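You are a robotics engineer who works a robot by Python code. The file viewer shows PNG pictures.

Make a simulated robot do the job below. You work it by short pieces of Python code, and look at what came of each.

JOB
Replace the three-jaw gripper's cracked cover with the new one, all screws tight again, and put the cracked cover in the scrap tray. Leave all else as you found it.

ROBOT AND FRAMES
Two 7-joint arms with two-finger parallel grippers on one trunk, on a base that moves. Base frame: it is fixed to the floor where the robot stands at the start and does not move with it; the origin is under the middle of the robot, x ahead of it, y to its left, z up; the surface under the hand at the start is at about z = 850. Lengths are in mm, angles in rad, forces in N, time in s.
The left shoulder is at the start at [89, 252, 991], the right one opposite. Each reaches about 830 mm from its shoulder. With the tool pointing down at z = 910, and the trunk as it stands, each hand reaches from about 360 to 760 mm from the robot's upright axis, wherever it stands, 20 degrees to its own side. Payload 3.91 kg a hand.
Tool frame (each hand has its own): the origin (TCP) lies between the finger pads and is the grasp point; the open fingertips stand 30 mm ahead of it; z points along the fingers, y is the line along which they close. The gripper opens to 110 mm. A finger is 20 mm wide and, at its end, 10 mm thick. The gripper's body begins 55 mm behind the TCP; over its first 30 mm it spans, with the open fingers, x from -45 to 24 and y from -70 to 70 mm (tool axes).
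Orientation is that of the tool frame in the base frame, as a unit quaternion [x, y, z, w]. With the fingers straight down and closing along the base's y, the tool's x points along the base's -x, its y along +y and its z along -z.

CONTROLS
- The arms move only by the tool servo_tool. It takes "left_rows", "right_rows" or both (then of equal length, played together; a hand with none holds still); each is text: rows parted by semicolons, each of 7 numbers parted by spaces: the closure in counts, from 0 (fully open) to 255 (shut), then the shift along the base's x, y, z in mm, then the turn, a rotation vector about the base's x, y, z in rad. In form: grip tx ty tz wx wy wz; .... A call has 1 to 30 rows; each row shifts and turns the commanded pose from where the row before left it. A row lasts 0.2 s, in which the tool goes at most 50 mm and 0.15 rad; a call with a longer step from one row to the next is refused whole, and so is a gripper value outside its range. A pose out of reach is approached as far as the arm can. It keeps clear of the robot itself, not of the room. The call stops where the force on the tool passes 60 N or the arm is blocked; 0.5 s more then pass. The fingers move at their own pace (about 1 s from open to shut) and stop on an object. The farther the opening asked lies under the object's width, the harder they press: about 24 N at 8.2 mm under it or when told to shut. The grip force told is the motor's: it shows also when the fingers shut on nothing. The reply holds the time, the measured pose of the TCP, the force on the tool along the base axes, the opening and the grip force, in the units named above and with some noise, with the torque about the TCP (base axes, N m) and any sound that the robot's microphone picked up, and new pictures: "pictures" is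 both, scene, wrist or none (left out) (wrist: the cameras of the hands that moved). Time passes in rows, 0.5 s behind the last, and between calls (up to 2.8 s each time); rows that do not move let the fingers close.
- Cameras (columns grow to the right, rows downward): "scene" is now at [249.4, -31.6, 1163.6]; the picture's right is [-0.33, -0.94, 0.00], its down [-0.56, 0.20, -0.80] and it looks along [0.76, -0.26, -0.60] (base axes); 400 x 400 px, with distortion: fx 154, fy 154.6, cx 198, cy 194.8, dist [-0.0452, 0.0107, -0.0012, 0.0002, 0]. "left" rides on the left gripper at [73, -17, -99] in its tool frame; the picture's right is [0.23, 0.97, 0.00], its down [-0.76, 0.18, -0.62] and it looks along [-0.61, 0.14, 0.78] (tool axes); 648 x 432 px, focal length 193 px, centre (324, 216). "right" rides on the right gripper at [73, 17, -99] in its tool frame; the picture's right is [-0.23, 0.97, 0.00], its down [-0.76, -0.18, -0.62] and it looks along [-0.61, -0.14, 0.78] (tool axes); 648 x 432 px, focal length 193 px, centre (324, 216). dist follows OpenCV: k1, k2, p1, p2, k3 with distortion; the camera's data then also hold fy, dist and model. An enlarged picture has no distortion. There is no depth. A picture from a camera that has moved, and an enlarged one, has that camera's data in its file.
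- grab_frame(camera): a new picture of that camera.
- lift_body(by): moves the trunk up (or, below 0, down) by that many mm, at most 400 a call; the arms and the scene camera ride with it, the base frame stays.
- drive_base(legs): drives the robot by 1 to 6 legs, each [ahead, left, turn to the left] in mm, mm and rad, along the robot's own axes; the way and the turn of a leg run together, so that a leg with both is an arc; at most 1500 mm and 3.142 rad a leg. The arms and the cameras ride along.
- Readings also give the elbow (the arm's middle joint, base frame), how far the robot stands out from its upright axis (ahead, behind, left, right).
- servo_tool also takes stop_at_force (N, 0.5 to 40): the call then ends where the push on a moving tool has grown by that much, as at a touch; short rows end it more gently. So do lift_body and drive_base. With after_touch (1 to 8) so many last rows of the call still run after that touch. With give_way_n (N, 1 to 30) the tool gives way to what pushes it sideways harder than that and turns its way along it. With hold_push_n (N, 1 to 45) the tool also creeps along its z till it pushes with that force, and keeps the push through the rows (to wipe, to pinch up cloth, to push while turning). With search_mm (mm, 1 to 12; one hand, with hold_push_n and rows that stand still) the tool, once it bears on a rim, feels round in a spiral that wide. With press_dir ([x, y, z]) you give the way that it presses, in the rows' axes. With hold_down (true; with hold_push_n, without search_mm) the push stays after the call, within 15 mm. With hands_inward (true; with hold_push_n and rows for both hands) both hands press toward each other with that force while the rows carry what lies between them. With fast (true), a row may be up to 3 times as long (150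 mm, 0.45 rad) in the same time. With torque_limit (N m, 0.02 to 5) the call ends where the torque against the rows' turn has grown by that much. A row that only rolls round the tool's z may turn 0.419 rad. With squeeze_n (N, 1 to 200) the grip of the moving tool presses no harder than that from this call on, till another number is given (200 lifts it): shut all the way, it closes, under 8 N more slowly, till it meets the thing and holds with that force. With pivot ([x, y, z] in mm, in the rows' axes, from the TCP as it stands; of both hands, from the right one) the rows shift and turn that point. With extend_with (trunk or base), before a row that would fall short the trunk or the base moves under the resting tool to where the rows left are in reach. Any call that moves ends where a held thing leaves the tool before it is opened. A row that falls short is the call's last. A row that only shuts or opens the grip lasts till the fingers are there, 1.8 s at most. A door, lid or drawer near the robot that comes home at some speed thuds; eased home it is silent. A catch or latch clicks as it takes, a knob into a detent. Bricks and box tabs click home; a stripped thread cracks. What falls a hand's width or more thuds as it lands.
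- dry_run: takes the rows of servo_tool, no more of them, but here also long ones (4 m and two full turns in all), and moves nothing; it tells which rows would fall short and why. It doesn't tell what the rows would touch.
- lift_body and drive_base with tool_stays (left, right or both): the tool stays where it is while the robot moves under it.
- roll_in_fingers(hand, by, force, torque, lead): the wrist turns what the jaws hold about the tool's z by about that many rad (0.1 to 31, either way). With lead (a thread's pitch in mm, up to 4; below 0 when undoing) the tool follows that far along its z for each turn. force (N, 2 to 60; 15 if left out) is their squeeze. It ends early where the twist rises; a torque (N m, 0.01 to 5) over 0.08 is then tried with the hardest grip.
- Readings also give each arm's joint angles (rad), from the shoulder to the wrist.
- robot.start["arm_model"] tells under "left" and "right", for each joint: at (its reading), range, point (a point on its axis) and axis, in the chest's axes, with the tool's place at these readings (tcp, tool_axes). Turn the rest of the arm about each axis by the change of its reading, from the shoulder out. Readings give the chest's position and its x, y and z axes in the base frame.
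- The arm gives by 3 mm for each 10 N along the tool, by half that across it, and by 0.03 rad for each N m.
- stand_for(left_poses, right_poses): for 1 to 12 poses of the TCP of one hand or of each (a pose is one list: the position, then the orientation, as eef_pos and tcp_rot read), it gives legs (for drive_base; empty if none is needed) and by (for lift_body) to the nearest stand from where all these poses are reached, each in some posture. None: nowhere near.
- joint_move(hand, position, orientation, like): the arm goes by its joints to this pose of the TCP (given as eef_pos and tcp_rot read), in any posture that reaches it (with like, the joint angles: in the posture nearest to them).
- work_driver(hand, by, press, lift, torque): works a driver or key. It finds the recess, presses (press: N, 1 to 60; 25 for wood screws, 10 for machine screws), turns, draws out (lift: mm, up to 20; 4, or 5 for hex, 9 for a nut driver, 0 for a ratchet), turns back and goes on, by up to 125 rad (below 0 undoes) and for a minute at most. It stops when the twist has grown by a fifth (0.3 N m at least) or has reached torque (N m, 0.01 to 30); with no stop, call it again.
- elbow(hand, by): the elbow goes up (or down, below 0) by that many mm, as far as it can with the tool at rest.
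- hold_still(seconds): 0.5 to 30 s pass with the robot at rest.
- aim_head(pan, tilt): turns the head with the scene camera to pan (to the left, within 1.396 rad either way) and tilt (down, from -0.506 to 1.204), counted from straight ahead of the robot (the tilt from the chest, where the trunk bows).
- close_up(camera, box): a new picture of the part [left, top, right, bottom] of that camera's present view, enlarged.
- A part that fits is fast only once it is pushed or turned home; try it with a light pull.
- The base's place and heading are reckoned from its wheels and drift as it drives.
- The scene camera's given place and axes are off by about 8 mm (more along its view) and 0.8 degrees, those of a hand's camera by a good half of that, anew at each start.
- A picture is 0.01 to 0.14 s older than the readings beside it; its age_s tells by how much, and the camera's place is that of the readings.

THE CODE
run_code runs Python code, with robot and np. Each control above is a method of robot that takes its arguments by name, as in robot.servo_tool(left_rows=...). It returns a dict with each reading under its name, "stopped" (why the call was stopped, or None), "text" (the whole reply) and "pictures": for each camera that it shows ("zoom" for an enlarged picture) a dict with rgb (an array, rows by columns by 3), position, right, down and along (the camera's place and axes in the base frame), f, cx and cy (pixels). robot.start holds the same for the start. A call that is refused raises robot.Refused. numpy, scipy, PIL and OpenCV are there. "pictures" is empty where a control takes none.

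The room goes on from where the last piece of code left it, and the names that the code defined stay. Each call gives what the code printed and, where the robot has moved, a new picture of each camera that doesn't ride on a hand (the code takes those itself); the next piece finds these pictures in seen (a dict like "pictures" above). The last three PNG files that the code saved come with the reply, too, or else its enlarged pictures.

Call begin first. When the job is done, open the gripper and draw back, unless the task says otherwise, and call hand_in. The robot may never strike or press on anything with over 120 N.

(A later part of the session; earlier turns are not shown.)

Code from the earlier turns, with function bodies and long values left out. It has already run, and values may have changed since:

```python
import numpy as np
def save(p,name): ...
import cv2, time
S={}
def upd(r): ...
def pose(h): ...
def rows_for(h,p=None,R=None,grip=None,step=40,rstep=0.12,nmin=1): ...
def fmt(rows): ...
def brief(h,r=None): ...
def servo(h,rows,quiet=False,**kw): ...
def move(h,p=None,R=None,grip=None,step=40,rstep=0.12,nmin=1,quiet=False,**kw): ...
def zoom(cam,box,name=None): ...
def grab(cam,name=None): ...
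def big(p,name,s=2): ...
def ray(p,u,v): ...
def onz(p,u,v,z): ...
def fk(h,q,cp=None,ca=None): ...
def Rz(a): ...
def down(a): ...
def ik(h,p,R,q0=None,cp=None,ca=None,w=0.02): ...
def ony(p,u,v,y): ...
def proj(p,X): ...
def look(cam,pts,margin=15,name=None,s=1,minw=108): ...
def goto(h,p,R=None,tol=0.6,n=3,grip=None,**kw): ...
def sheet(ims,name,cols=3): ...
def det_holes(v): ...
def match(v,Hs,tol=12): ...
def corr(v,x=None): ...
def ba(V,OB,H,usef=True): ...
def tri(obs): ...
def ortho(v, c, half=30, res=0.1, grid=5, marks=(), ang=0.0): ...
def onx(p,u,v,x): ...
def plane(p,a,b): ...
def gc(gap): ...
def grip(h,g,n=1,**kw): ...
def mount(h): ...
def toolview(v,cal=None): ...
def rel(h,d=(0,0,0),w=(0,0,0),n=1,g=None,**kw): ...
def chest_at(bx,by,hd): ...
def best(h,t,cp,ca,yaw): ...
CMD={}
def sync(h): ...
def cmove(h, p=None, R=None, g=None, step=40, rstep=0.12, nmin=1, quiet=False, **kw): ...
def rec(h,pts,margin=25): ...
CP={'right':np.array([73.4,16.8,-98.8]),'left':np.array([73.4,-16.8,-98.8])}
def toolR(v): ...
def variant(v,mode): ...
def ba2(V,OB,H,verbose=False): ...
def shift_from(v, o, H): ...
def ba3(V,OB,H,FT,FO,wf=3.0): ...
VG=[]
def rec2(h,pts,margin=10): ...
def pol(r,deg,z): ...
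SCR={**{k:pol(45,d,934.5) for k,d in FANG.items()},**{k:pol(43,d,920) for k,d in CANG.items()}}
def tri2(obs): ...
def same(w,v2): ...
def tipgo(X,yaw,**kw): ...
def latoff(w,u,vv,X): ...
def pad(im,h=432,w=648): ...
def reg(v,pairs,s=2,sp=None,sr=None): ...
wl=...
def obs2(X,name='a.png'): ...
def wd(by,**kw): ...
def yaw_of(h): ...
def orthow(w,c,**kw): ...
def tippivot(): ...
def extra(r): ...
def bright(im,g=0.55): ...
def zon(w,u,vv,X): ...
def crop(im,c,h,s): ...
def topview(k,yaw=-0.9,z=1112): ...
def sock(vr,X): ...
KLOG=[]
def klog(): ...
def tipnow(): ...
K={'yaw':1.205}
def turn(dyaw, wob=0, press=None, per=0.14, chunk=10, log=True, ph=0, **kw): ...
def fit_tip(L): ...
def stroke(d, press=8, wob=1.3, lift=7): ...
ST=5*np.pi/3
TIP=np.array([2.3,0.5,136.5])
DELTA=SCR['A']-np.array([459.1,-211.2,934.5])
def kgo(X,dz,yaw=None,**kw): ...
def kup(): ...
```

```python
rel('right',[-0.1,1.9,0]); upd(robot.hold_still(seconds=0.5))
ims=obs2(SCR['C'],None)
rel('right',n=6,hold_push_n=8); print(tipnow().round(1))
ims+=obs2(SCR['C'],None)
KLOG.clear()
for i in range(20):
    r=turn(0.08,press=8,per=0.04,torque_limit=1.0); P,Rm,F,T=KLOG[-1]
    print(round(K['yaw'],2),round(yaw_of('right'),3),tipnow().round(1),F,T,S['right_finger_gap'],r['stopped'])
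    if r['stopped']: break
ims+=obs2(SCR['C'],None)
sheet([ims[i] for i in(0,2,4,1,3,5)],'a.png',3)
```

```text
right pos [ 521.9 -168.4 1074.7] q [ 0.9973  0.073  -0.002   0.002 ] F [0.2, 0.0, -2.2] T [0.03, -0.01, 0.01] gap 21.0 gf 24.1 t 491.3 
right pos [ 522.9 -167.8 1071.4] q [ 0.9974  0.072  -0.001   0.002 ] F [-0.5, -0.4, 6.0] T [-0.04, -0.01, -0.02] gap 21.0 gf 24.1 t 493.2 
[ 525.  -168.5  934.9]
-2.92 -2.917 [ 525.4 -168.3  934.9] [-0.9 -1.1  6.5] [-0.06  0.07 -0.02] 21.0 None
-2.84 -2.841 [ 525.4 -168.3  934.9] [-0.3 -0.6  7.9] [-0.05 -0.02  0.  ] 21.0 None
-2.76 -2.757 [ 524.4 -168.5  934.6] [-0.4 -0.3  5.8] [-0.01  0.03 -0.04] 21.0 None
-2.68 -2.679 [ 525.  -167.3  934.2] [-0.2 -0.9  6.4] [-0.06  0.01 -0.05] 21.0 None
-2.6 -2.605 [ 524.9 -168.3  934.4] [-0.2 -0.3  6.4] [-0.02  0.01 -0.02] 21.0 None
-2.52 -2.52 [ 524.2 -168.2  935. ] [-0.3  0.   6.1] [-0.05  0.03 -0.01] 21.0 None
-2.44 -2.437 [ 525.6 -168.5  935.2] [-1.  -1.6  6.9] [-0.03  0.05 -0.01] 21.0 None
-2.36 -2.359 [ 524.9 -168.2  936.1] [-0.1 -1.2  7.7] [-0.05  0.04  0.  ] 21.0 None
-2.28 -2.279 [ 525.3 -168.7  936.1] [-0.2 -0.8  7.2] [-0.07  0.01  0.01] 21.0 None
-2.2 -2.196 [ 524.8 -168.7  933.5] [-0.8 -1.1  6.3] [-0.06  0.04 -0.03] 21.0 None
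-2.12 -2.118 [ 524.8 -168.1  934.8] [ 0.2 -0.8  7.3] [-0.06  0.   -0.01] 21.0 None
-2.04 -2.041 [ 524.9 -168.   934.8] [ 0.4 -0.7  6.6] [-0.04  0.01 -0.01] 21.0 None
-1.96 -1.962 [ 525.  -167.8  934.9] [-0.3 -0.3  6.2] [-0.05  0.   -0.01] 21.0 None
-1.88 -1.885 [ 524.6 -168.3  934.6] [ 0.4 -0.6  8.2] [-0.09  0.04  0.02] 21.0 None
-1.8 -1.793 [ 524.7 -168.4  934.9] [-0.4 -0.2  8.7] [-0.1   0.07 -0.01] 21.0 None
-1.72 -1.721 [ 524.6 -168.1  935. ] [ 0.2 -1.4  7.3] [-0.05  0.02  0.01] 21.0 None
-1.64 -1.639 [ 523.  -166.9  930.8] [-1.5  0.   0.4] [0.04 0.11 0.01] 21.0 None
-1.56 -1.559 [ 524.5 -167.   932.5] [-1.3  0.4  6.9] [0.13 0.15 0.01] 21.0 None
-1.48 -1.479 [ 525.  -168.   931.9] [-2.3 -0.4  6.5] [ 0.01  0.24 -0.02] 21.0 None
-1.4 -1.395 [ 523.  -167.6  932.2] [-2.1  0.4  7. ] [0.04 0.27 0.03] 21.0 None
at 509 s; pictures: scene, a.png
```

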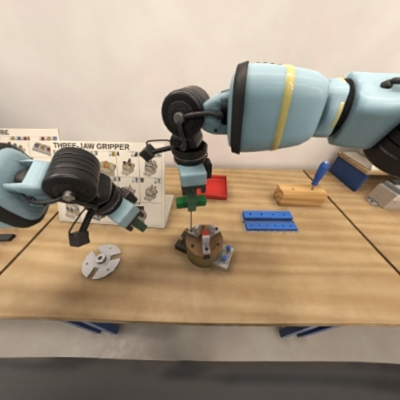

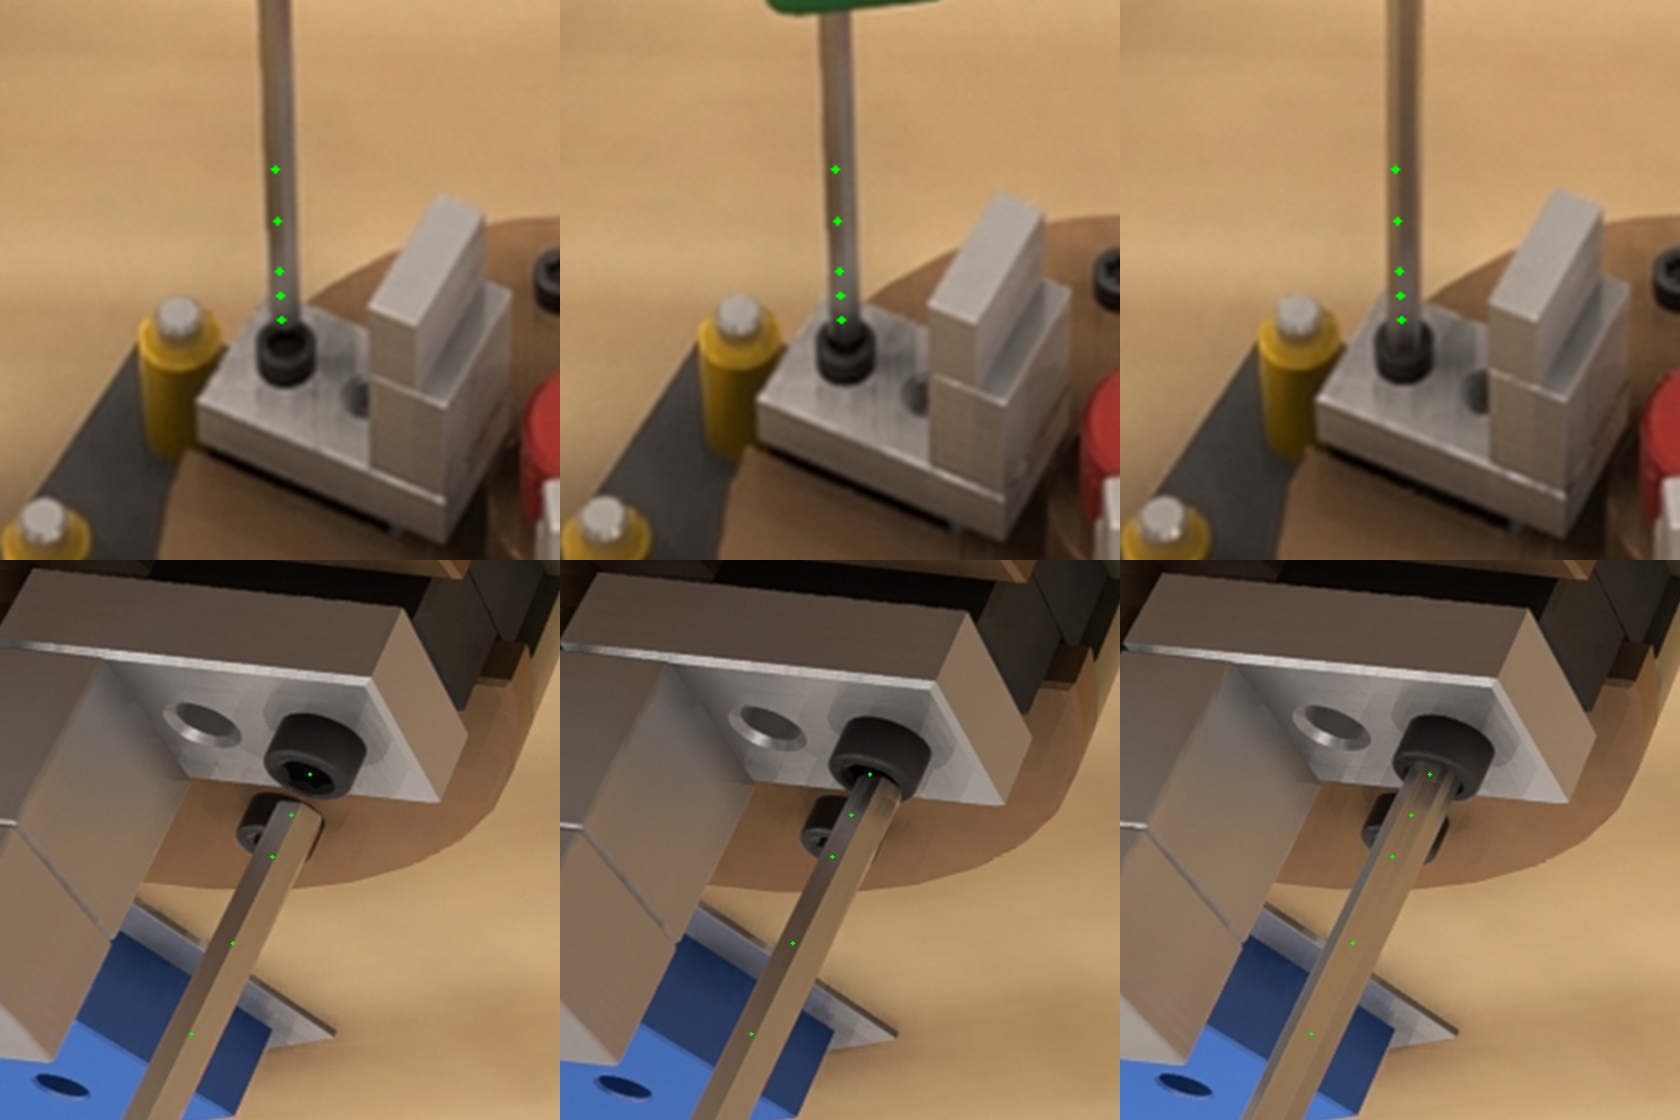

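```python
rel('right',[-1.5,0.2,0],hold_push_n=8)
for i in range(16):
    r=turn(0.1,press=8,per=0.05,torque_limit=1.0); P,Rm,F,T=KLOG[-1]
    print(round(K['yaw'],2),round(yaw_of('right'),3),tipnow().round(1),F,T,S['right_finger_gap'],r['stopped'])
    if r['stopped']: break
obs2(SCR['C']);
```

```text
right pos [ 522.9 -170.5 1068.5] q [0.6429 0.7659 0.003  0.004 ] F [-0.8, 0.2, 8.0] T [0.0, 0.02, -0.02] gap 21.0 gf 23.6 t 509.8 
-1.3 -1.303 [ 523.9 -167.7  930.9] [-0.8 -0.1  6.9] [-0.04  0.06 -0.03] 21.0 None
-1.2 -1.198 [ 523.9 -168.3  931.7] [-0.6 -0.5  6. ] [-0.03  0.04  0.01] 21.0 None
-1.1 -1.106 [ 523.8 -168.1  931.7] [-0.9  0.8  8.7] [-0.03  0.06 -0.04] 21.0 None
-1.0 -1.002 [ 524.4 -167.   930.9] [-0.2 -0.5  7.3] [-0.03  0.03 -0.01] 21.0 None
-0.9 -0.896 [ 523.5 -168.5  931.7] [ 0.1 -1.6  4.9] [ 0.    0.06 -0.01] 21.0 None
-0.8 -0.797 [ 523.7 -168.7  931.7] [ 0.4 -0.5  7.6] [-0.06  0.06 -0.01] 21.0 None
-0.7 -0.702 [ 523.4 -167.9  931.7] [-1.1 -0.4  9.5] [-0.06  0.03  0.01] 21.0 None
-0.6 -0.603 [ 523.6 -168.1  931.7] [-0.3  0.2  9.8] [-0.04  0.04 -0.01] 21.0 None
-0.5 -0.503 [ 523.6 -168.1  931.7] [-1.3 -0.5  7.7] [-0.06  0.1  -0.01] 21.0 None
-0.4 -0.399 [ 524.4 -168.6  931.4] [-0.6  0.4  6.1] [-0.05  0.08 -0.01] 21.0 None
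-0.3 -0.301 [ 524.1 -168.2  931.4] [-1.   0.1  7.9] [-0.1   0.06 -0.03] 21.0 None
-0.2 -0.2 [ 523.6 -167.2  930.9] [-1.1 -1.2  6.3] [ 0.    0.02 -0.02] 21.0 None
-0.1 -0.102 [ 523.6 -167.2  930.9] [-0.5 -1.1  8.4] [-0.1   0.04 -0.02] 21.0 None
0.0 0.002 [ 523.6 -167.2  930.9] [-0.6 -0.1  9.7] [-0.09  0.06 -0.01] 21.0 None
0.1 0.094 [ 523.6 -166.8  930.9] [-1.3 -0.8  6.3] [ 0.    0.04 -0.03] 21.0 None
0.2 0.2 [ 523.5 -167.   932.3] [-0.9  0.6  6.9] [-0.05  0.08 -0.02] 21.0 None
at 523 s; pictures: scene, a.png
```

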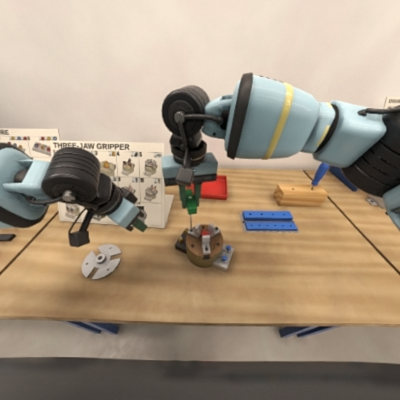

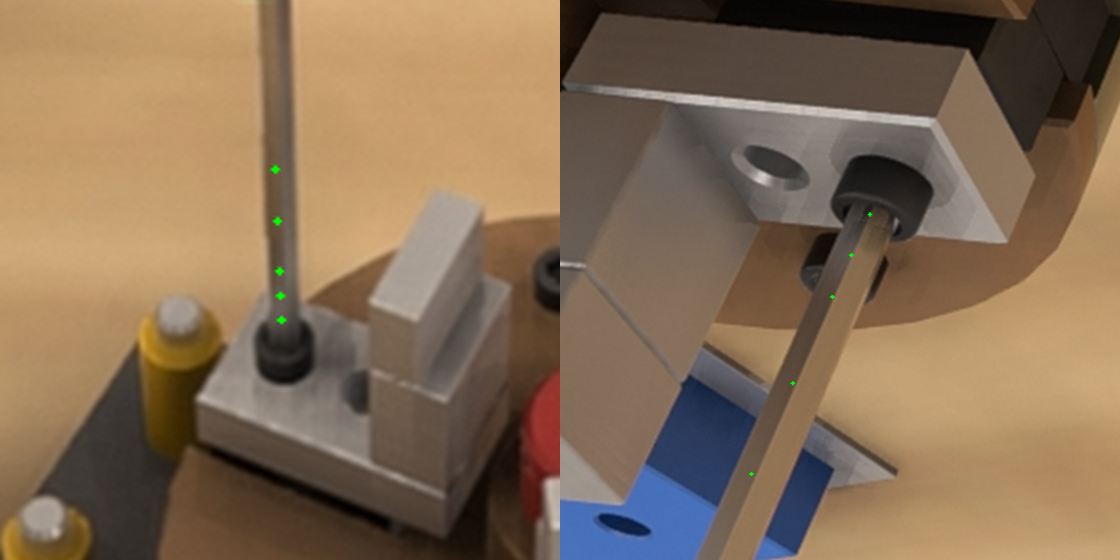

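```python
def headpic(k,h=75):
    X=SCR[k]; b=look('left',np.array([X,X+[0,0,12]]),8); q=proj(same(wl,b),X)[0]
    return crop(b['rgb'],q,h,3)
hp=[headpic('C')]
for i in range(5):
    r=turn(0.2,press=8,per=0.05,torque_limit=0.07); P,Rm,F,T=KLOG[-1]
    print(round(K['yaw'],2),tipnow().round(1),F,T,r['stopped'],S['right_joint angles'][6])
hp.append(headpic('C'))
# back the other way, staying in the socket
for i in range(9):
    r=turn(-0.5,press=8,per=0.1,torque_limit=0.1); P,Rm,F,T=KLOG[-1]
    print(round(K['yaw'],2),tipnow().round(1),F,T,r['stopped'],S['right_joint angles'][6])
    if r['stopped']: break
hp.append(headpic('C'))
sheet(hp,'a.png',3)
```

```text
0.4 [ 524.6 -168.1  932.3] [ 0.2 -1.1  8.4] [-0.03  0.04  0.  ] None -2.196
0.6 [ 523.6 -166.9  931.8] [ 0.1 -0.8  6. ] [ 0.    0.06 -0.03] None -2.396
0.8 [ 523.  -168.1  932.1] [-0.6 -0.6  6.2] [ 0.    0.08 -0.01] None -2.597
1.0 [ 524.3 -165.3  931.5] [ 0.5 -0.3  6.6] [-0.07  0.03 -0.01] None -2.793
1.2 [ 523.8 -167.2  931.8] [ 0.  -0.4  9.4] [-0.05  0.04  0.  ] None -2.986
0.7 [ 523.2 -167.9  932. ] [-0.7 -0.2  6. ] [-0.01  0.07  0.  ] None -2.496
0.2 [ 523.6 -167.8  931.9] [-0.4 -0.2  9.4] [-0.09  0.05  0.  ] None -2.002
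-0.3 [ 523.1 -167.4  932.8] [-0.3  1.   6.1] [-0.02  0.02  0.  ] None -1.504
-0.8 [ 524.2 -167.7  931.8] [-0.4 -0.4  8. ] [-0.05  0.08 -0.01] None -1.005
-1.3 [ 523.9 -167.6  931.7] [ 0.8 -0.2  9. ] [-0.05  0.05  0.  ] None -0.515
-1.8 [ 525.1 -167.3  931.4] [ 0.4 -0.6  8.1] [-0.07  0.01 -0.02] None -0.021
-2.3 [ 524.7 -167.4  931.9] [ 0.6 -0.8  9. ] [-0.04 -0.04  0.04] None 0.473
-2.8 [ 524.1 -169.4  932.1] [ 0.3 -0.3  8.1] [-0.1  -0.05  0.01] None 0.955
-3.3 [ 522.3 -168.2  932.4] [-0.3  1.   8.3] [-0.06 -0.01  0.03] None 1.445
at 542 s; pictures: scene, a.png
```

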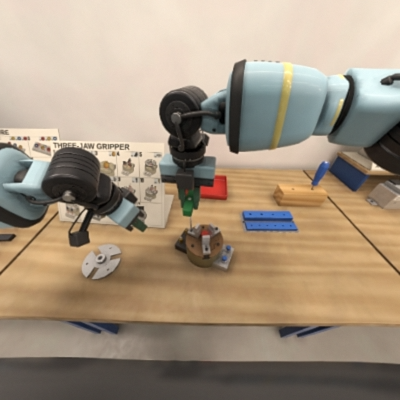

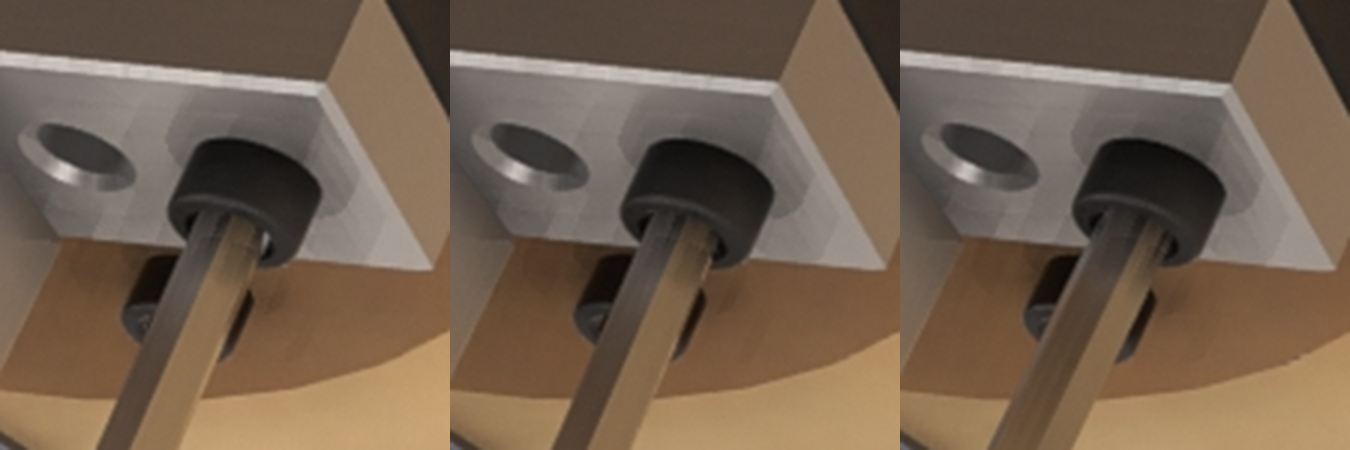

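```python
hp=[]
for pr in(14,14,14,14,22,22,22,22):
    r=turn(0.5,press=pr,per=0.06,torque_limit=0.1); P,Rm,F,T=KLOG[-1]
    print(pr,round(K['yaw'],2),tipnow().round(1),F,T,r['stopped'],S['right_joint angles'][6],np.round(Rm.apply([0,0,1]),3))
    if r['stopped']: break
hp.append(headpic('C'))
sheet(hp,'a.png',1)
```

```text
14 -2.8 [ 523.7 -169.4  932.4] [-1.7  0.5 13.7] [-0.07  0.04 -0.02] None 0.976 [ 0.004  0.001 -1.   ]
14 -2.3 [ 523.8 -169.5  932.4] [-0.7 -0.9 12.5] [-0.07  0.05 -0.01] None 0.492 [ 0.006 -0.004 -1.   ]
14 -1.8 [ 523.9 -167.8  931.9] [-1.1  0.  13.4] [0.02 0.06 0.04] None 0.005 [ 0.01   0.003 -1.   ]
14 -1.3 [ 524.6 -166.8  931. ] [ 0.  -0.7 12.6] [-0.03  0.09  0.02] None -0.492 [ 0.008  0.001 -1.   ]
22 -0.8 [ 524.  -167.2  933.3] [-1.9 -0.6 19.7] [-0.17  0.1  -0.01] None -0.99 [ 0.011 -0.    -1.   ]
22 -0.3 [ 524.6 -167.4  931.7] [-0.7 -1.4 20.6] [-0.09  0.07  0.01] None -1.482 [ 0.009  0.007 -1.   ]
22 0.2 [ 523.5 -167.9  932.6] [ 0.  -1.  20.2] [-0.1   0.08  0.01] None -1.981 [ 0.008  0.003 -1.   ]
22 0.7 [ 523.3 -168.   932.6] [ 0.4 -0.9 22.8] [-0.12  0.08 -0.01] None -2.475 [ 0.003  0.01  -1.   ]
at 561 s; pictures: scene, a.png
```

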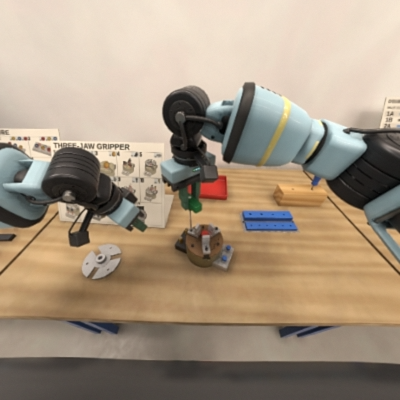

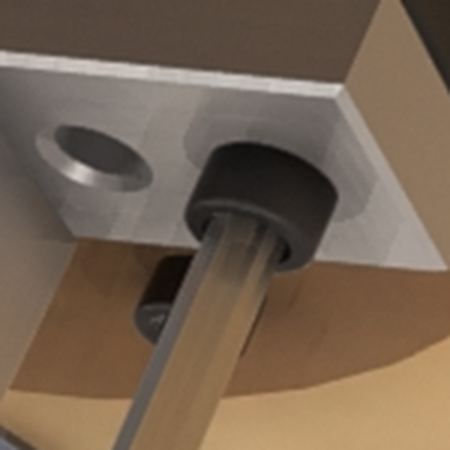

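```python
print(K['yaw'],np.degrees(yaw_of('right')))
kup()
vC=topview('C',yaw=-0.9); K['yaw']=-0.9
vA2=topview('A',yaw=-0.9)
sheet([sock(vC,SCR['C']-DELTA),sock(VG[4],SCR['C']),sock(VG[3],SCR['C']),sock(vA2,SCR['A']-DELTA+[0,0,2.3])],'a.png',4)
big(vC,'b.png')
```

```text
0.7000000000000015 39.367969228282426
at 569 s; pictures: scene, a.png, b.png
```

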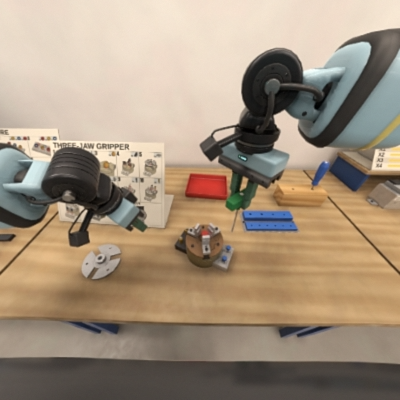

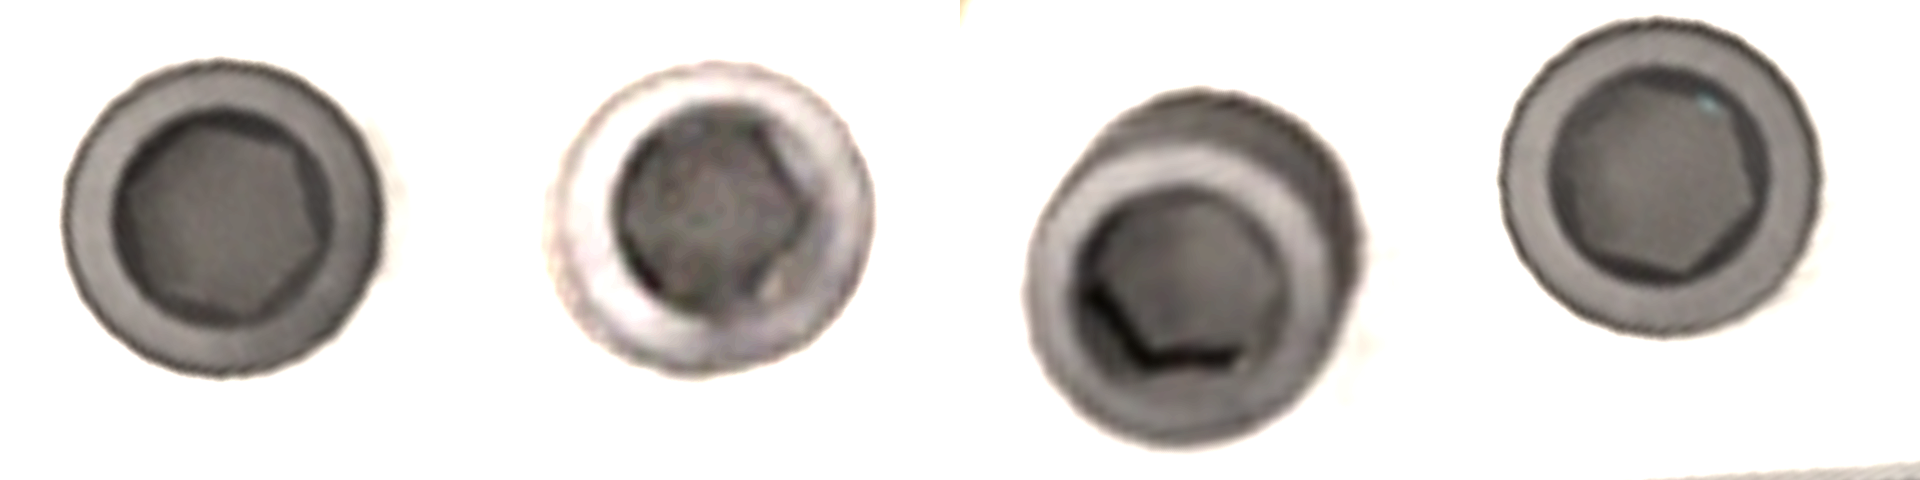

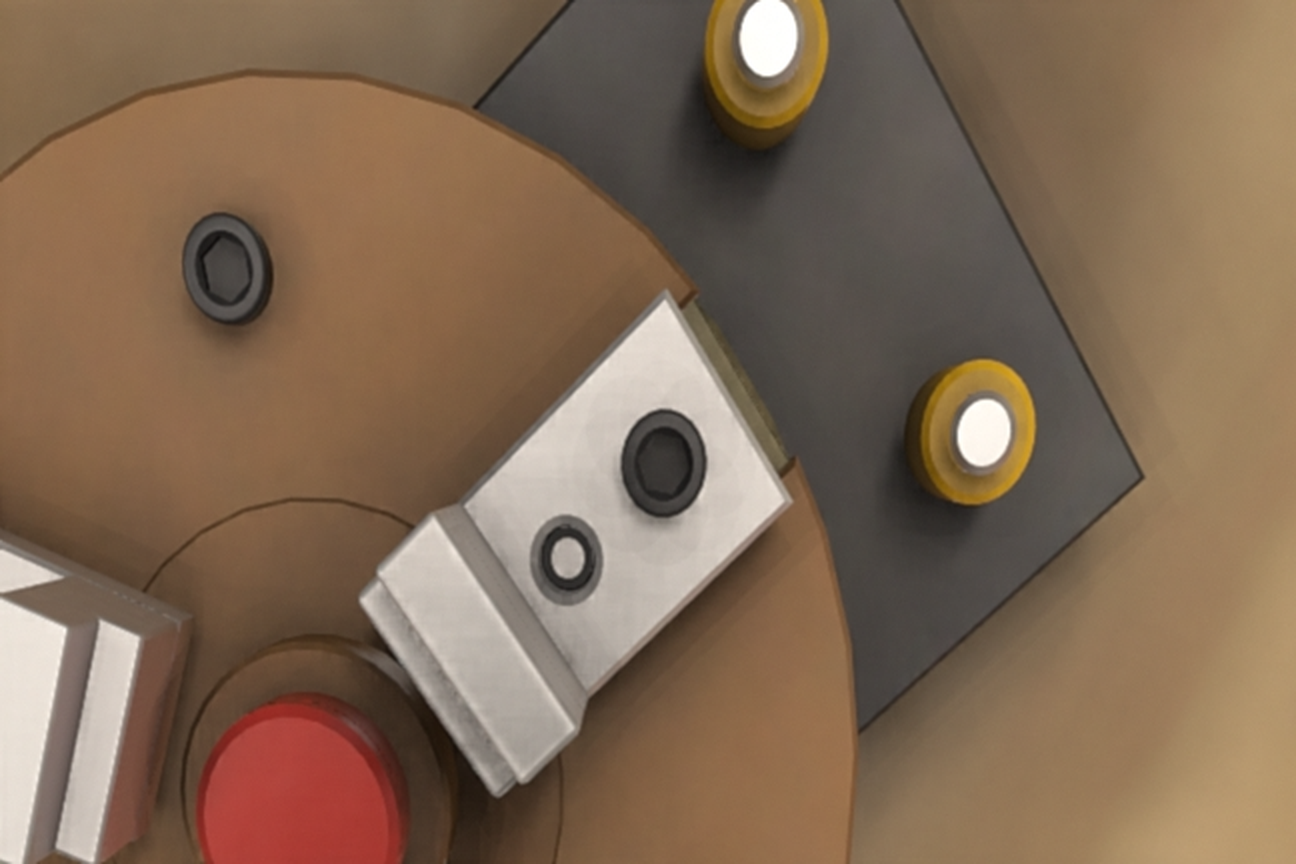

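```python
def tipavg():
    P,Rm=pose('right'); p=grab('right'); Rt=toolR(dict(p,cam='right'))
    P2=np.array(p['position'])-Rt.apply(CP['right'])
    return 0.65*P+0.35*P2+Rt.apply(TIP)
PECK=[(0,0)]+[(1.2*np.cos(t),1.2*np.sin(t)) for t in np.arange(6)*np.pi/3]+[(2.2*np.cos(t),2.2*np.sin(t)) for t in (np.arange(10)+0.5)*np.pi/5]
def peck(xy,ztop,press=5,maxn=17,verbose=True):
    # xy: socket in the robot's frame; the tip is about 2-3 mm over the head at the call
    log=[]
    for i,(a,b) in enumerate(PECK[:maxn]):
        t=tipavg(); d=np.array(xy)+[a,b]-t[:2]
        if np.linalg.norm(d)>0.4: rel('right',[d[0],d[1],0],quiet=True)
        rel('right',n=4,hold_push_n=press,quiet=True)
        if S['right_wrist_force'][2]<press*0.4: rel('right',n=4,hold_push_n=press,quiet=True)
        t=tipavg(); log.append(np.round(t-[*xy,ztop],1))
        if t[2]<ztop-1.3:
            if verbose: print('in after',i+1,log[-1])
            return True
        rel('right',[0,0,press*0.3+2.5],quiet=True)
    print('not in',log); return False
t0=time.time()
kgo(SCR['A'],47,1.1)
kgo(SCR['A'],5.5,step=12)
XA=(SCR['A']-DELTA)[:2]
ok=peck(XA,936.8)
hp=[headpic('A',90)]; HA=[(K['yaw'],look('left',np.array([SCR['A']]),8))]
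if ok:
  for i in range(5):
    r=turn(-1.05,press=8,per=0.12,torque_limit=0.15); P,Rm,F,T=KLOG[-1]
    print(round(K['yaw'],2),tipavg().round(1),F,T,r['stopped'],S['right_joint angles'][6])
    hp.append(headpic('A',90)); HA.append((K['yaw'],look('left',np.array([SCR['A']]),8)))
    if r['stopped']: break
sheet(hp,'a.png',3); print(time.time()-t0)
```

```text
right pos [ 458.4 -209.7 1120.8] q [-0.525   0.8511 -0.001   0.    ] F [0.1, -0.4, -0.2] T [0.04, -0.01, 0.01] gap 21.0 gf 24.3 t 572.9 
right pos [ 458.9 -209.4 1079.8] q [-0.5239  0.8518 -0.002   0.003 ] F [-0.3, -0.6, -1.3] T [0.01, 0.0, 0.01] gap 21.0 gf 23.8 t 574.1 
in after 4 [-0.9  0.4 -2.5]
0.05 [ 458.5 -210.2  934. ] [ 1.1 -0.2  7. ] [ 0.1  -0.18  0.  ] None -1.663
-1.0 [ 459.6 -211.   933.6] [ 0.7 -0.9  7.9] [-0.1  -0.16 -0.01] None -0.635
-2.05 [ 458.8 -211.4  933.1] [ 1.8 -0.9  7.6] [-0.14 -0.18 -0.01] None 0.4
-3.1 [ 459.3 -211.4  933.7] [ 0.6 -2.5  7.8] [-0.18 -0.08  0.  ] None 1.421
-4.15 [ 458.5 -212.   933. ] [-0.5 -1.3  7. ] [-0.18  0.06 -0.02] None 2.407
115.5301308631897
at 594 s; pictures: scene, a.png
```

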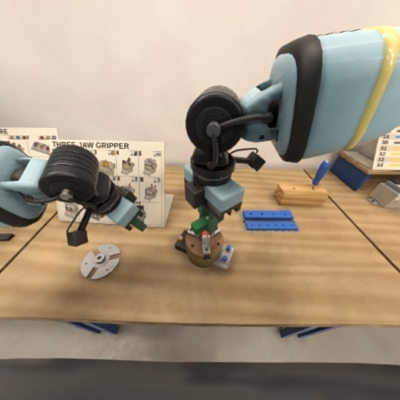

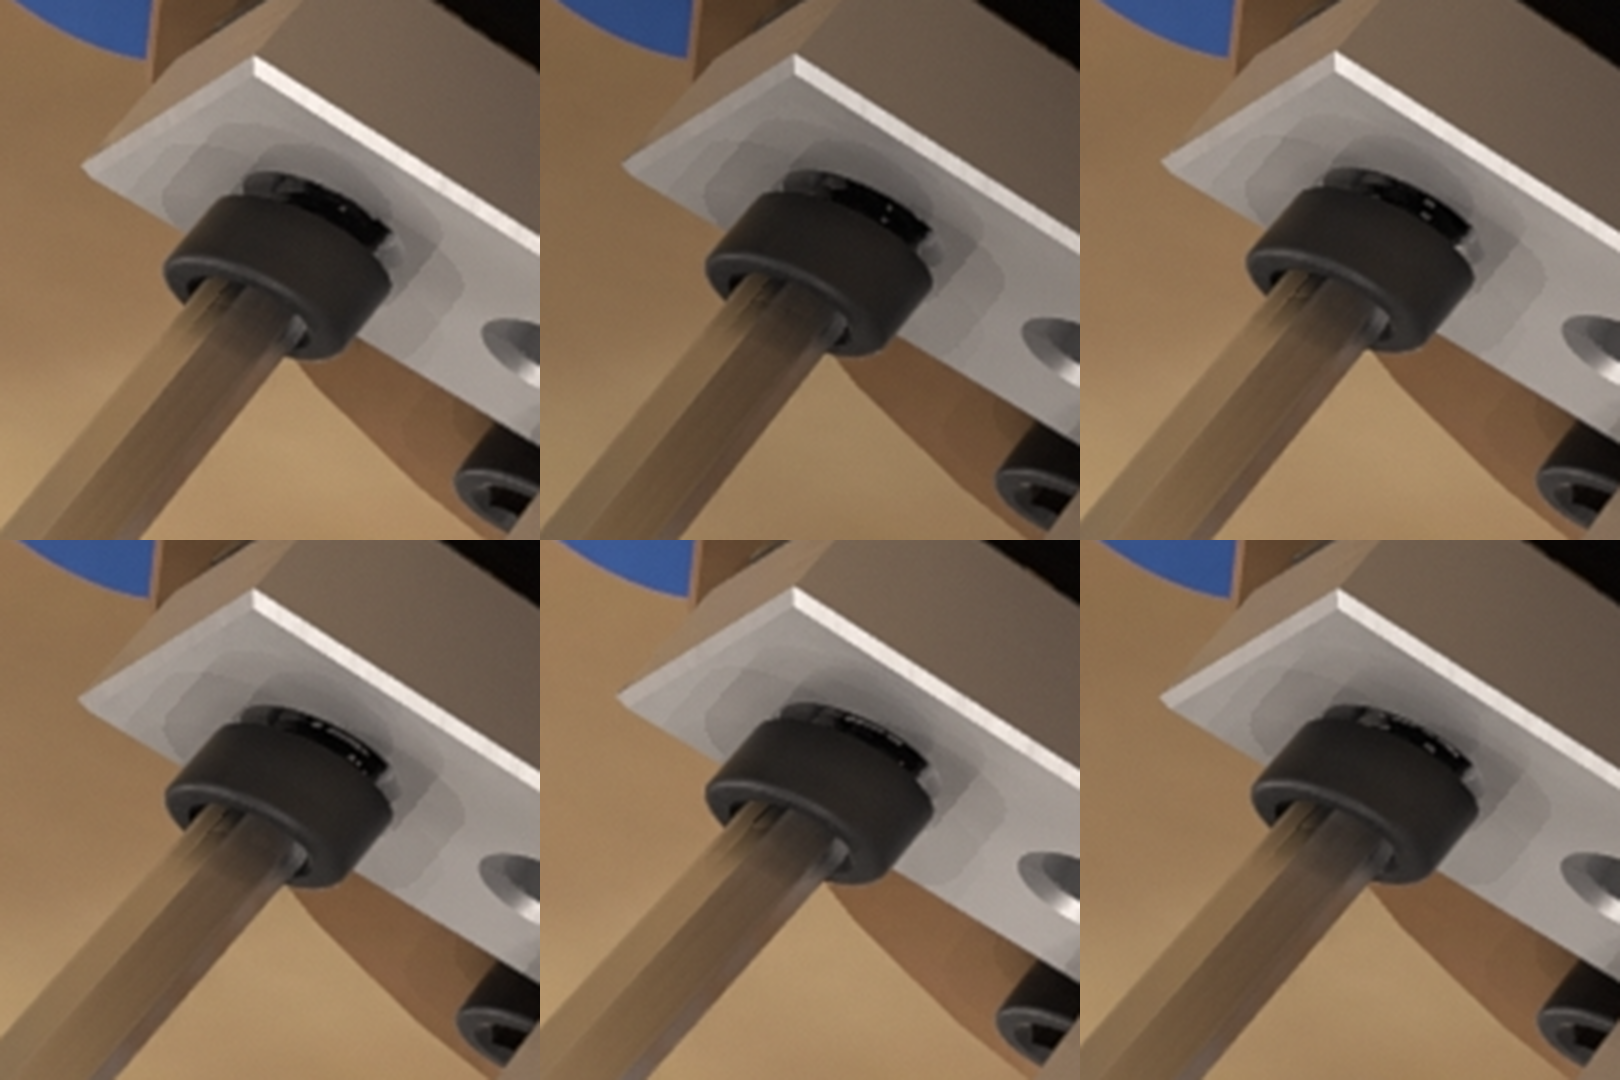

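```python
def tipavg(): return tipnow()
def rewind(d,press=8):
    rel('right',[0,0,press*0.3+5.0],n=2,quiet=True)
    turn(d,chunk=30,log=False,per=0.148)
t0=time.time(); hp=[]; zt=936.15
for s in range(3):
    rewind(ST)
    if not peck(XA,zt): break
    for i in range(5):
        r=turn(-ST/5,press=8,per=0.12,torque_limit=0.15); P,Rm,F,T=KLOG[-1]
        print(round(K['yaw'],2),tipavg().round(1),F,T,r['stopped'])
        if r['stopped']: break
    hp.append(headpic('A',90)); zt=max(934.5,zt-0.67)
    if r['stopped']: break
sheet(hp,'a.png',3); print(time.time()-t0)
```

```text
in after 5 [-0.8  1.  -2.3]
0.04 [ 458.4 -210.1  933.4] [0.4 1.  9.5] [ 0.09 -0.11  0.01] None
-1.01 [ 458.8 -210.5  933. ] [ 2.  -1.2  7.8] [-0.06 -0.34 -0.04] None
-2.06 [ 460.1 -210.9  932.8] [ 1.2 -2.   6.7] [-0.21 -0.22  0.01] None
-3.1 [ 457.6 -212.1  932.9] [ 2.1 -2.   6.8] [-0.24 -0.13  0.02] None
-4.15 [ 458.6 -212.3  933.3] [ 1.6 -1.7  7.4] [-0.19 -0.12 -0.01] None
in after 5 [-0.9  0.5 -2.4]
0.04 [ 458.8 -210.4  932.1] [0.7 0.5 5.9] [ 0.04 -0.09 -0.03] None
-1.01 [ 458.2 -210.6  933.2] [ 1.7 -0.9  6. ] [-0.07 -0.26  0.03] None
-2.06 [ 457.9 -211.4  931.8] [ 1.8 -1.3  8.3] [-0.19 -0.26  0.01] None
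-3.1 [ 458.4 -210.4  931.9] [ 1.  -0.8  8. ] [-0.15 -0.17  0.05] None
-4.15 [ 457.3 -210.4  931.7] [-0.5 -0.7  5.8] [-0.16  0.    0.02] None
in after 6 [-0.4  0.5 -2.3]
0.04 [ 457.4 -211.1  932.9] [-0.5  0.1  7.4] [ 0.08 -0.02 -0.04] None
-1.01 [ 458.7 -209.8  930.6] [0.7 0.9 7.4] [ 0.02 -0.12  0.01] None
-2.06 [ 458.  -211.   931.8] [2.3 0.3 7.8] [-0.03 -0.28 -0.01] None
-3.1 [ 458.9 -211.9  932.1] [-0.7  0.4  6.7] [-0.05 -0.15  0.04] None
-4.15 [ 458.  -211.7  931.9] [-1.  -0.1  7.2] [-0.02 -0.01  0.03] None
292.7778687477112
at 688 s; pictures: scene, a.png
```

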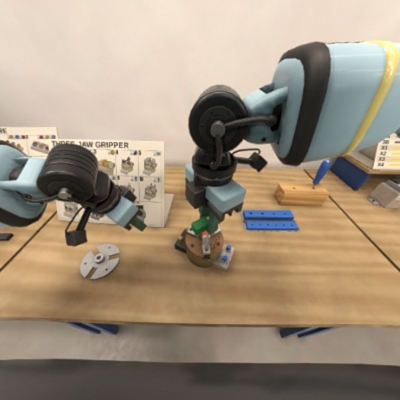

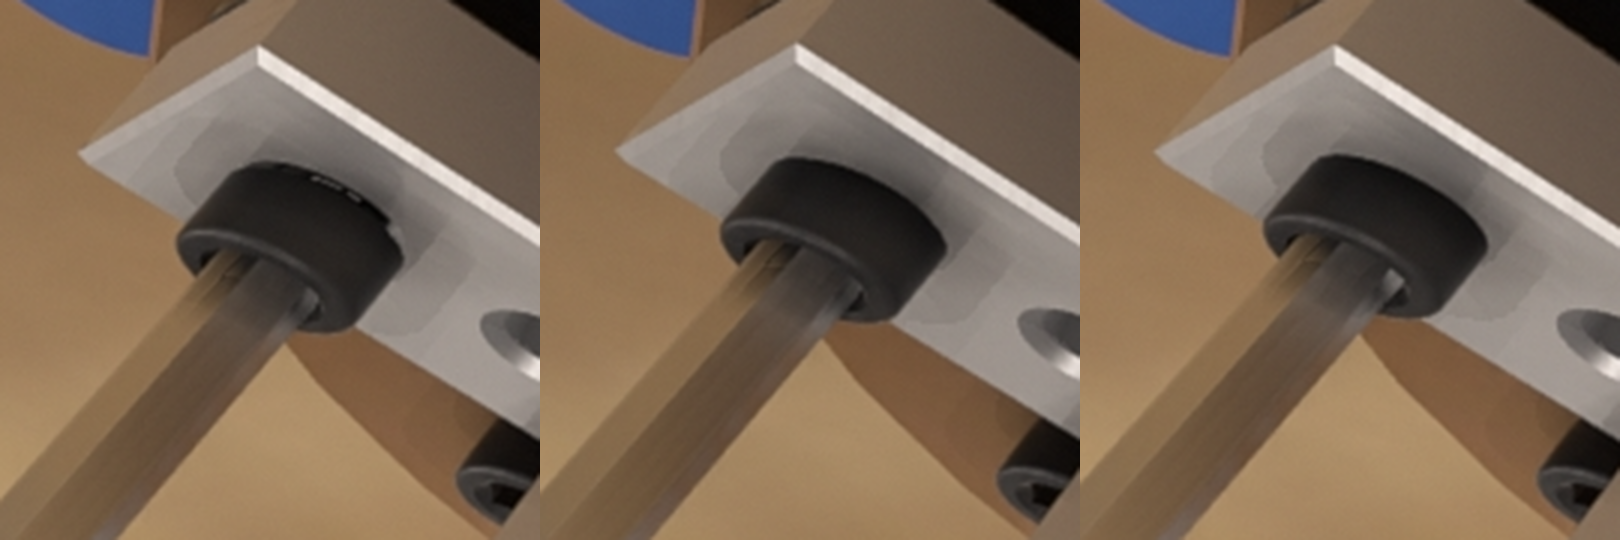

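```python
t0=time.time(); hp=[]; XA=np.array([458.2,-210.6])
for s in range(1):
    rewind(ST)
    if not peck(XA,934.5): break
    for i in range(5):
        r=turn(-ST/5,press=10,per=0.12,torque_limit=0.15); P,Rm,F,T=KLOG[-1]
        print(round(K['yaw'],2),tipavg().round(1),F,T,r['stopped'])
        if r['stopped']: break
    hp.append(headpic('A',90))
    if r['stopped']: break
sheet(hp,'a.png',1); print(time.time()-t0)
```

```text
in after 5 [-0.9 -0.7 -2.1]
0.04 [ 458.7 -210.9  932.1] [ 1.8 -0.1  8.2] [ 0.02 -0.29 -0.01] None
-1.01 [ 458.6 -210.1  931.1] [2.8 1.3 7.9] [ 0.1  -0.37 -0.01] None
-2.06 [ 458.  -210.1  932.3] [ 2.6 -0.3  8.8] [-0.08 -0.31  0.04] None
-3.1 [ 457.3 -211.   930.8] [ 2.  -1.4  9.2] [-0.17 -0.28  0.02] None
-4.15 [ 458.  -210.9  931.1] [ 1.1 -1.5  9.5] [-0.22 -0.09  0.07] None
90.73037552833557
at 718 s; pictures: scene, a.png
```

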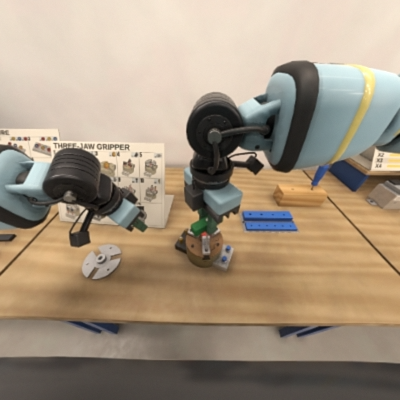

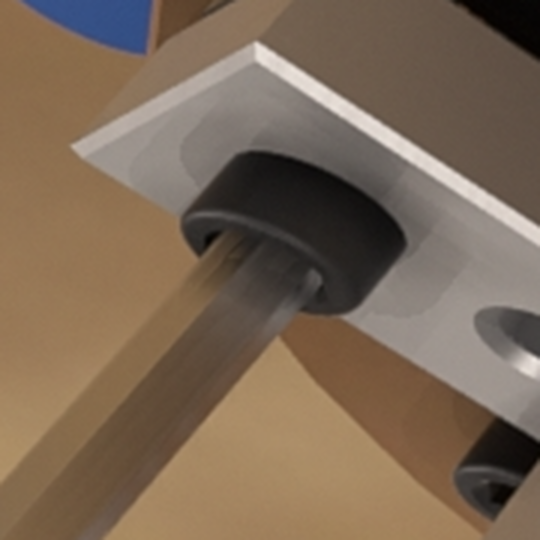

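```python
def sockpic(k,h=42,s=6):
    X=SCR[k]; b=zoom('left',BOX); q=proj(same(wl,b),X)[0]
    return bright(crop(b['rgb'],q,h,s),0.5)
p=grab('left'); u=proj(same(wl,p),SCR['A'])[0]; BOX=[u[0]-54,u[1]-36,u[0]+54,u[1]+36]; BOX=[int(BOX[0]),int(BOX[1]),int(BOX[0])+108,int(BOX[1])+72]
t0=time.time(); hp=[sockpic('A')]
for i in range(5):
    r=turn(0.21,press=10,per=0.07,torque_limit=0.15); P,Rm,F,T=KLOG[-1]; print(round(K['yaw'],2),T,r['stopped'])
    hp.append(sockpic('A'))
sheet(hp,'a.png',3); print(time.time()-t0)
```

```text
-3.94 [-0.09 -0.24 -0.05] None
-3.73 [-0.29 -0.24 -0.05] None
-3.52 [-0.24 -0.2  -0.07] None
-3.31 [-0.09 -0.28 -0.06] None
-3.1 [-0.11 -0.21 -0.05] None
27.670926570892334
at 723 s; pictures: scene, a.png
```

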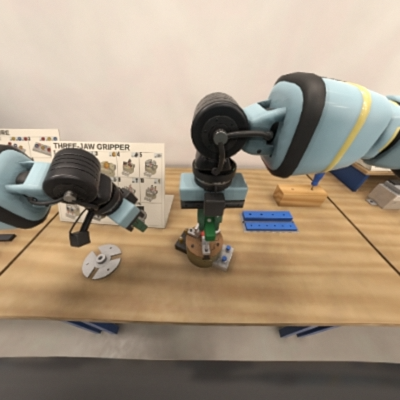

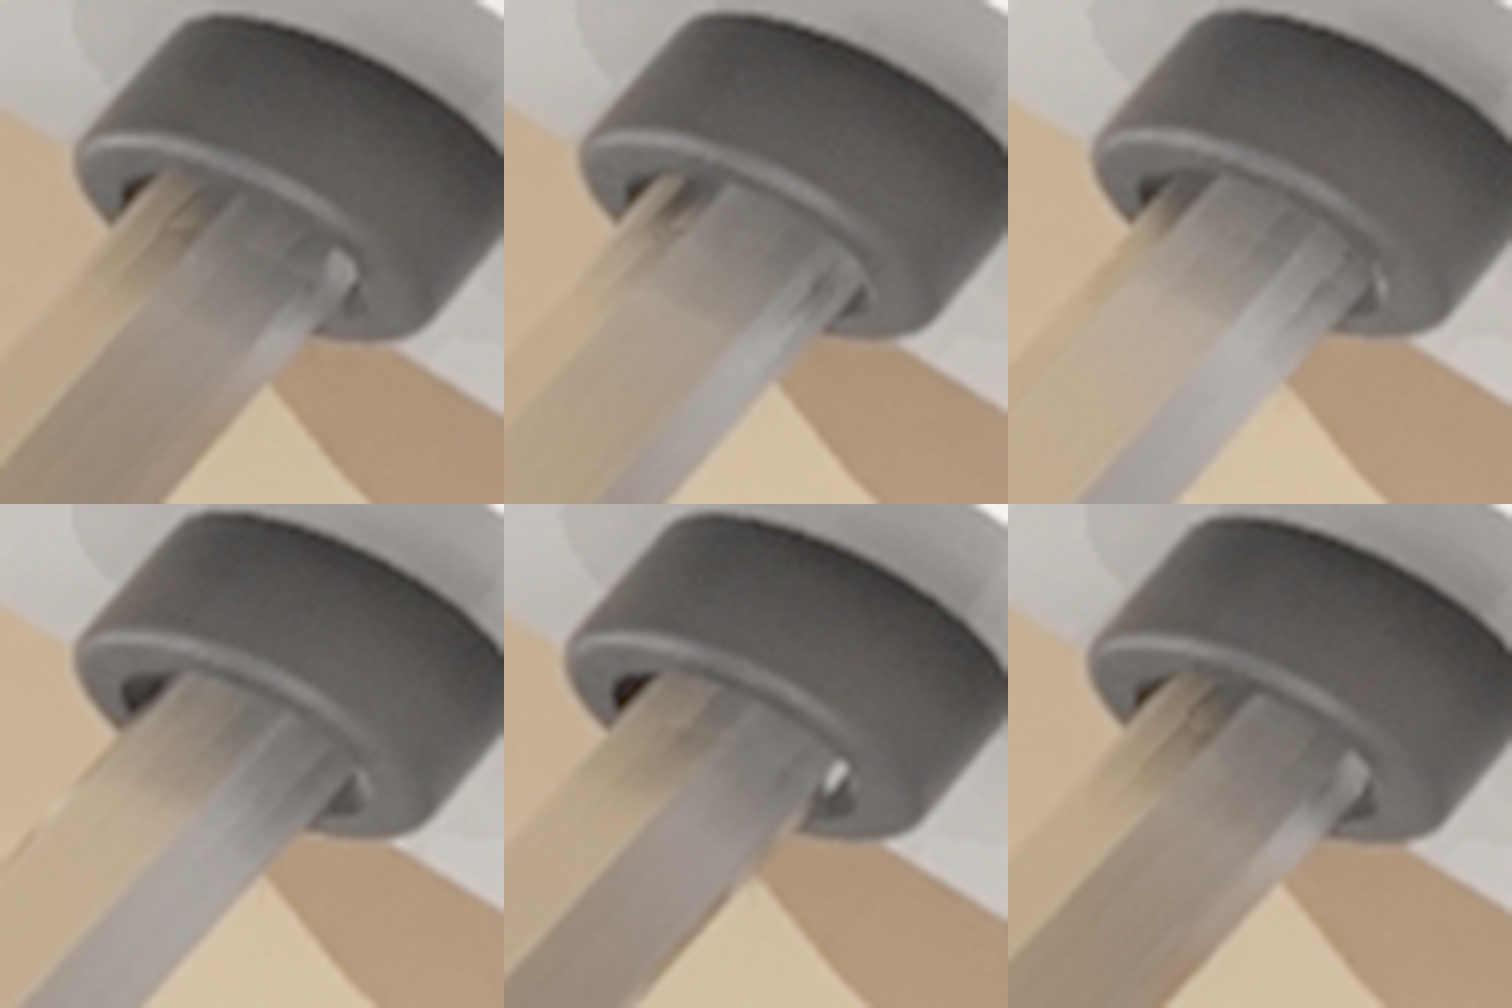

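```python
def socko(k):
    b=zoom('left',BOX); im=orthow(same(wl,b),SCR[k]+[-0.7,0,-0.3],half=6,res=0.025,grid=0).astype(float)
    return np.clip(im*3.2,0,255).astype(np.uint8)
hp=[]
for i in range(3):
    rel('right',[0,0,12],n=2,quiet=True); hp.append(socko('A'))
    if i==2: break
    rel('right',[0,0,-7],quiet=True)
    peck(XA,934.5)
    for j in range(2):
        r=turn(-0.22,press=10,per=0.07,torque_limit=0.15); P,Rm,F,T=KLOG[-1]; print(round(K['yaw'],2),tipnow().round(1),F,T,r['stopped'])
sheet(hp,'a.png',3)
```

```text
not in [array([-2.3,  0. ,  1.4]), array([ 1.3,  1.4, -0.7]), array([1. , 1.8, 0.4]), array([-0.5,  1.3, -0.7]), array([ 1.1,  0.5, -0.3]), array([-0.8, -1.9, -0.6]), array([1.7, 0.2, 0.1]), array([ 2.3, -1.1, -0.4]), array([1. , 0.8, 0.6]), array([-0.6,  2.7,  0.1]), array([-2.6,  2.7,  0.2]), array([-3.8,  1.5,  0.2]), array([-3.3, -2.5,  0.4]), array([-0.8, -2.2,  1.3]), array([ 0.5, -2.1, -0.1]), array([ 3.5, -1.5,  0.4]), array([2.4, 0.4, 1.6])]
-3.32 [ 460.8 -210.6  934.2] [0.4 0.  8.8] [-0.02 -0.07  0.  ] None
-3.54 [ 460.5 -210.5  934.7] [-0.4  0.1  9.2] [-0.02  0.01  0.  ] None
in after 1 [ 0.7  0.1 -1.7]
-3.76 [ 458.4 -210.9  932.8] [ 0.6 -0.5  8.4] [-0.07  0.01  0.04] None
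-3.98 [ 459.  -211.1  932.1] [-1.  -0.6 11.5] [-0.12  0.01  0.02] None
at 767 s; pictures: scene, a.png
```

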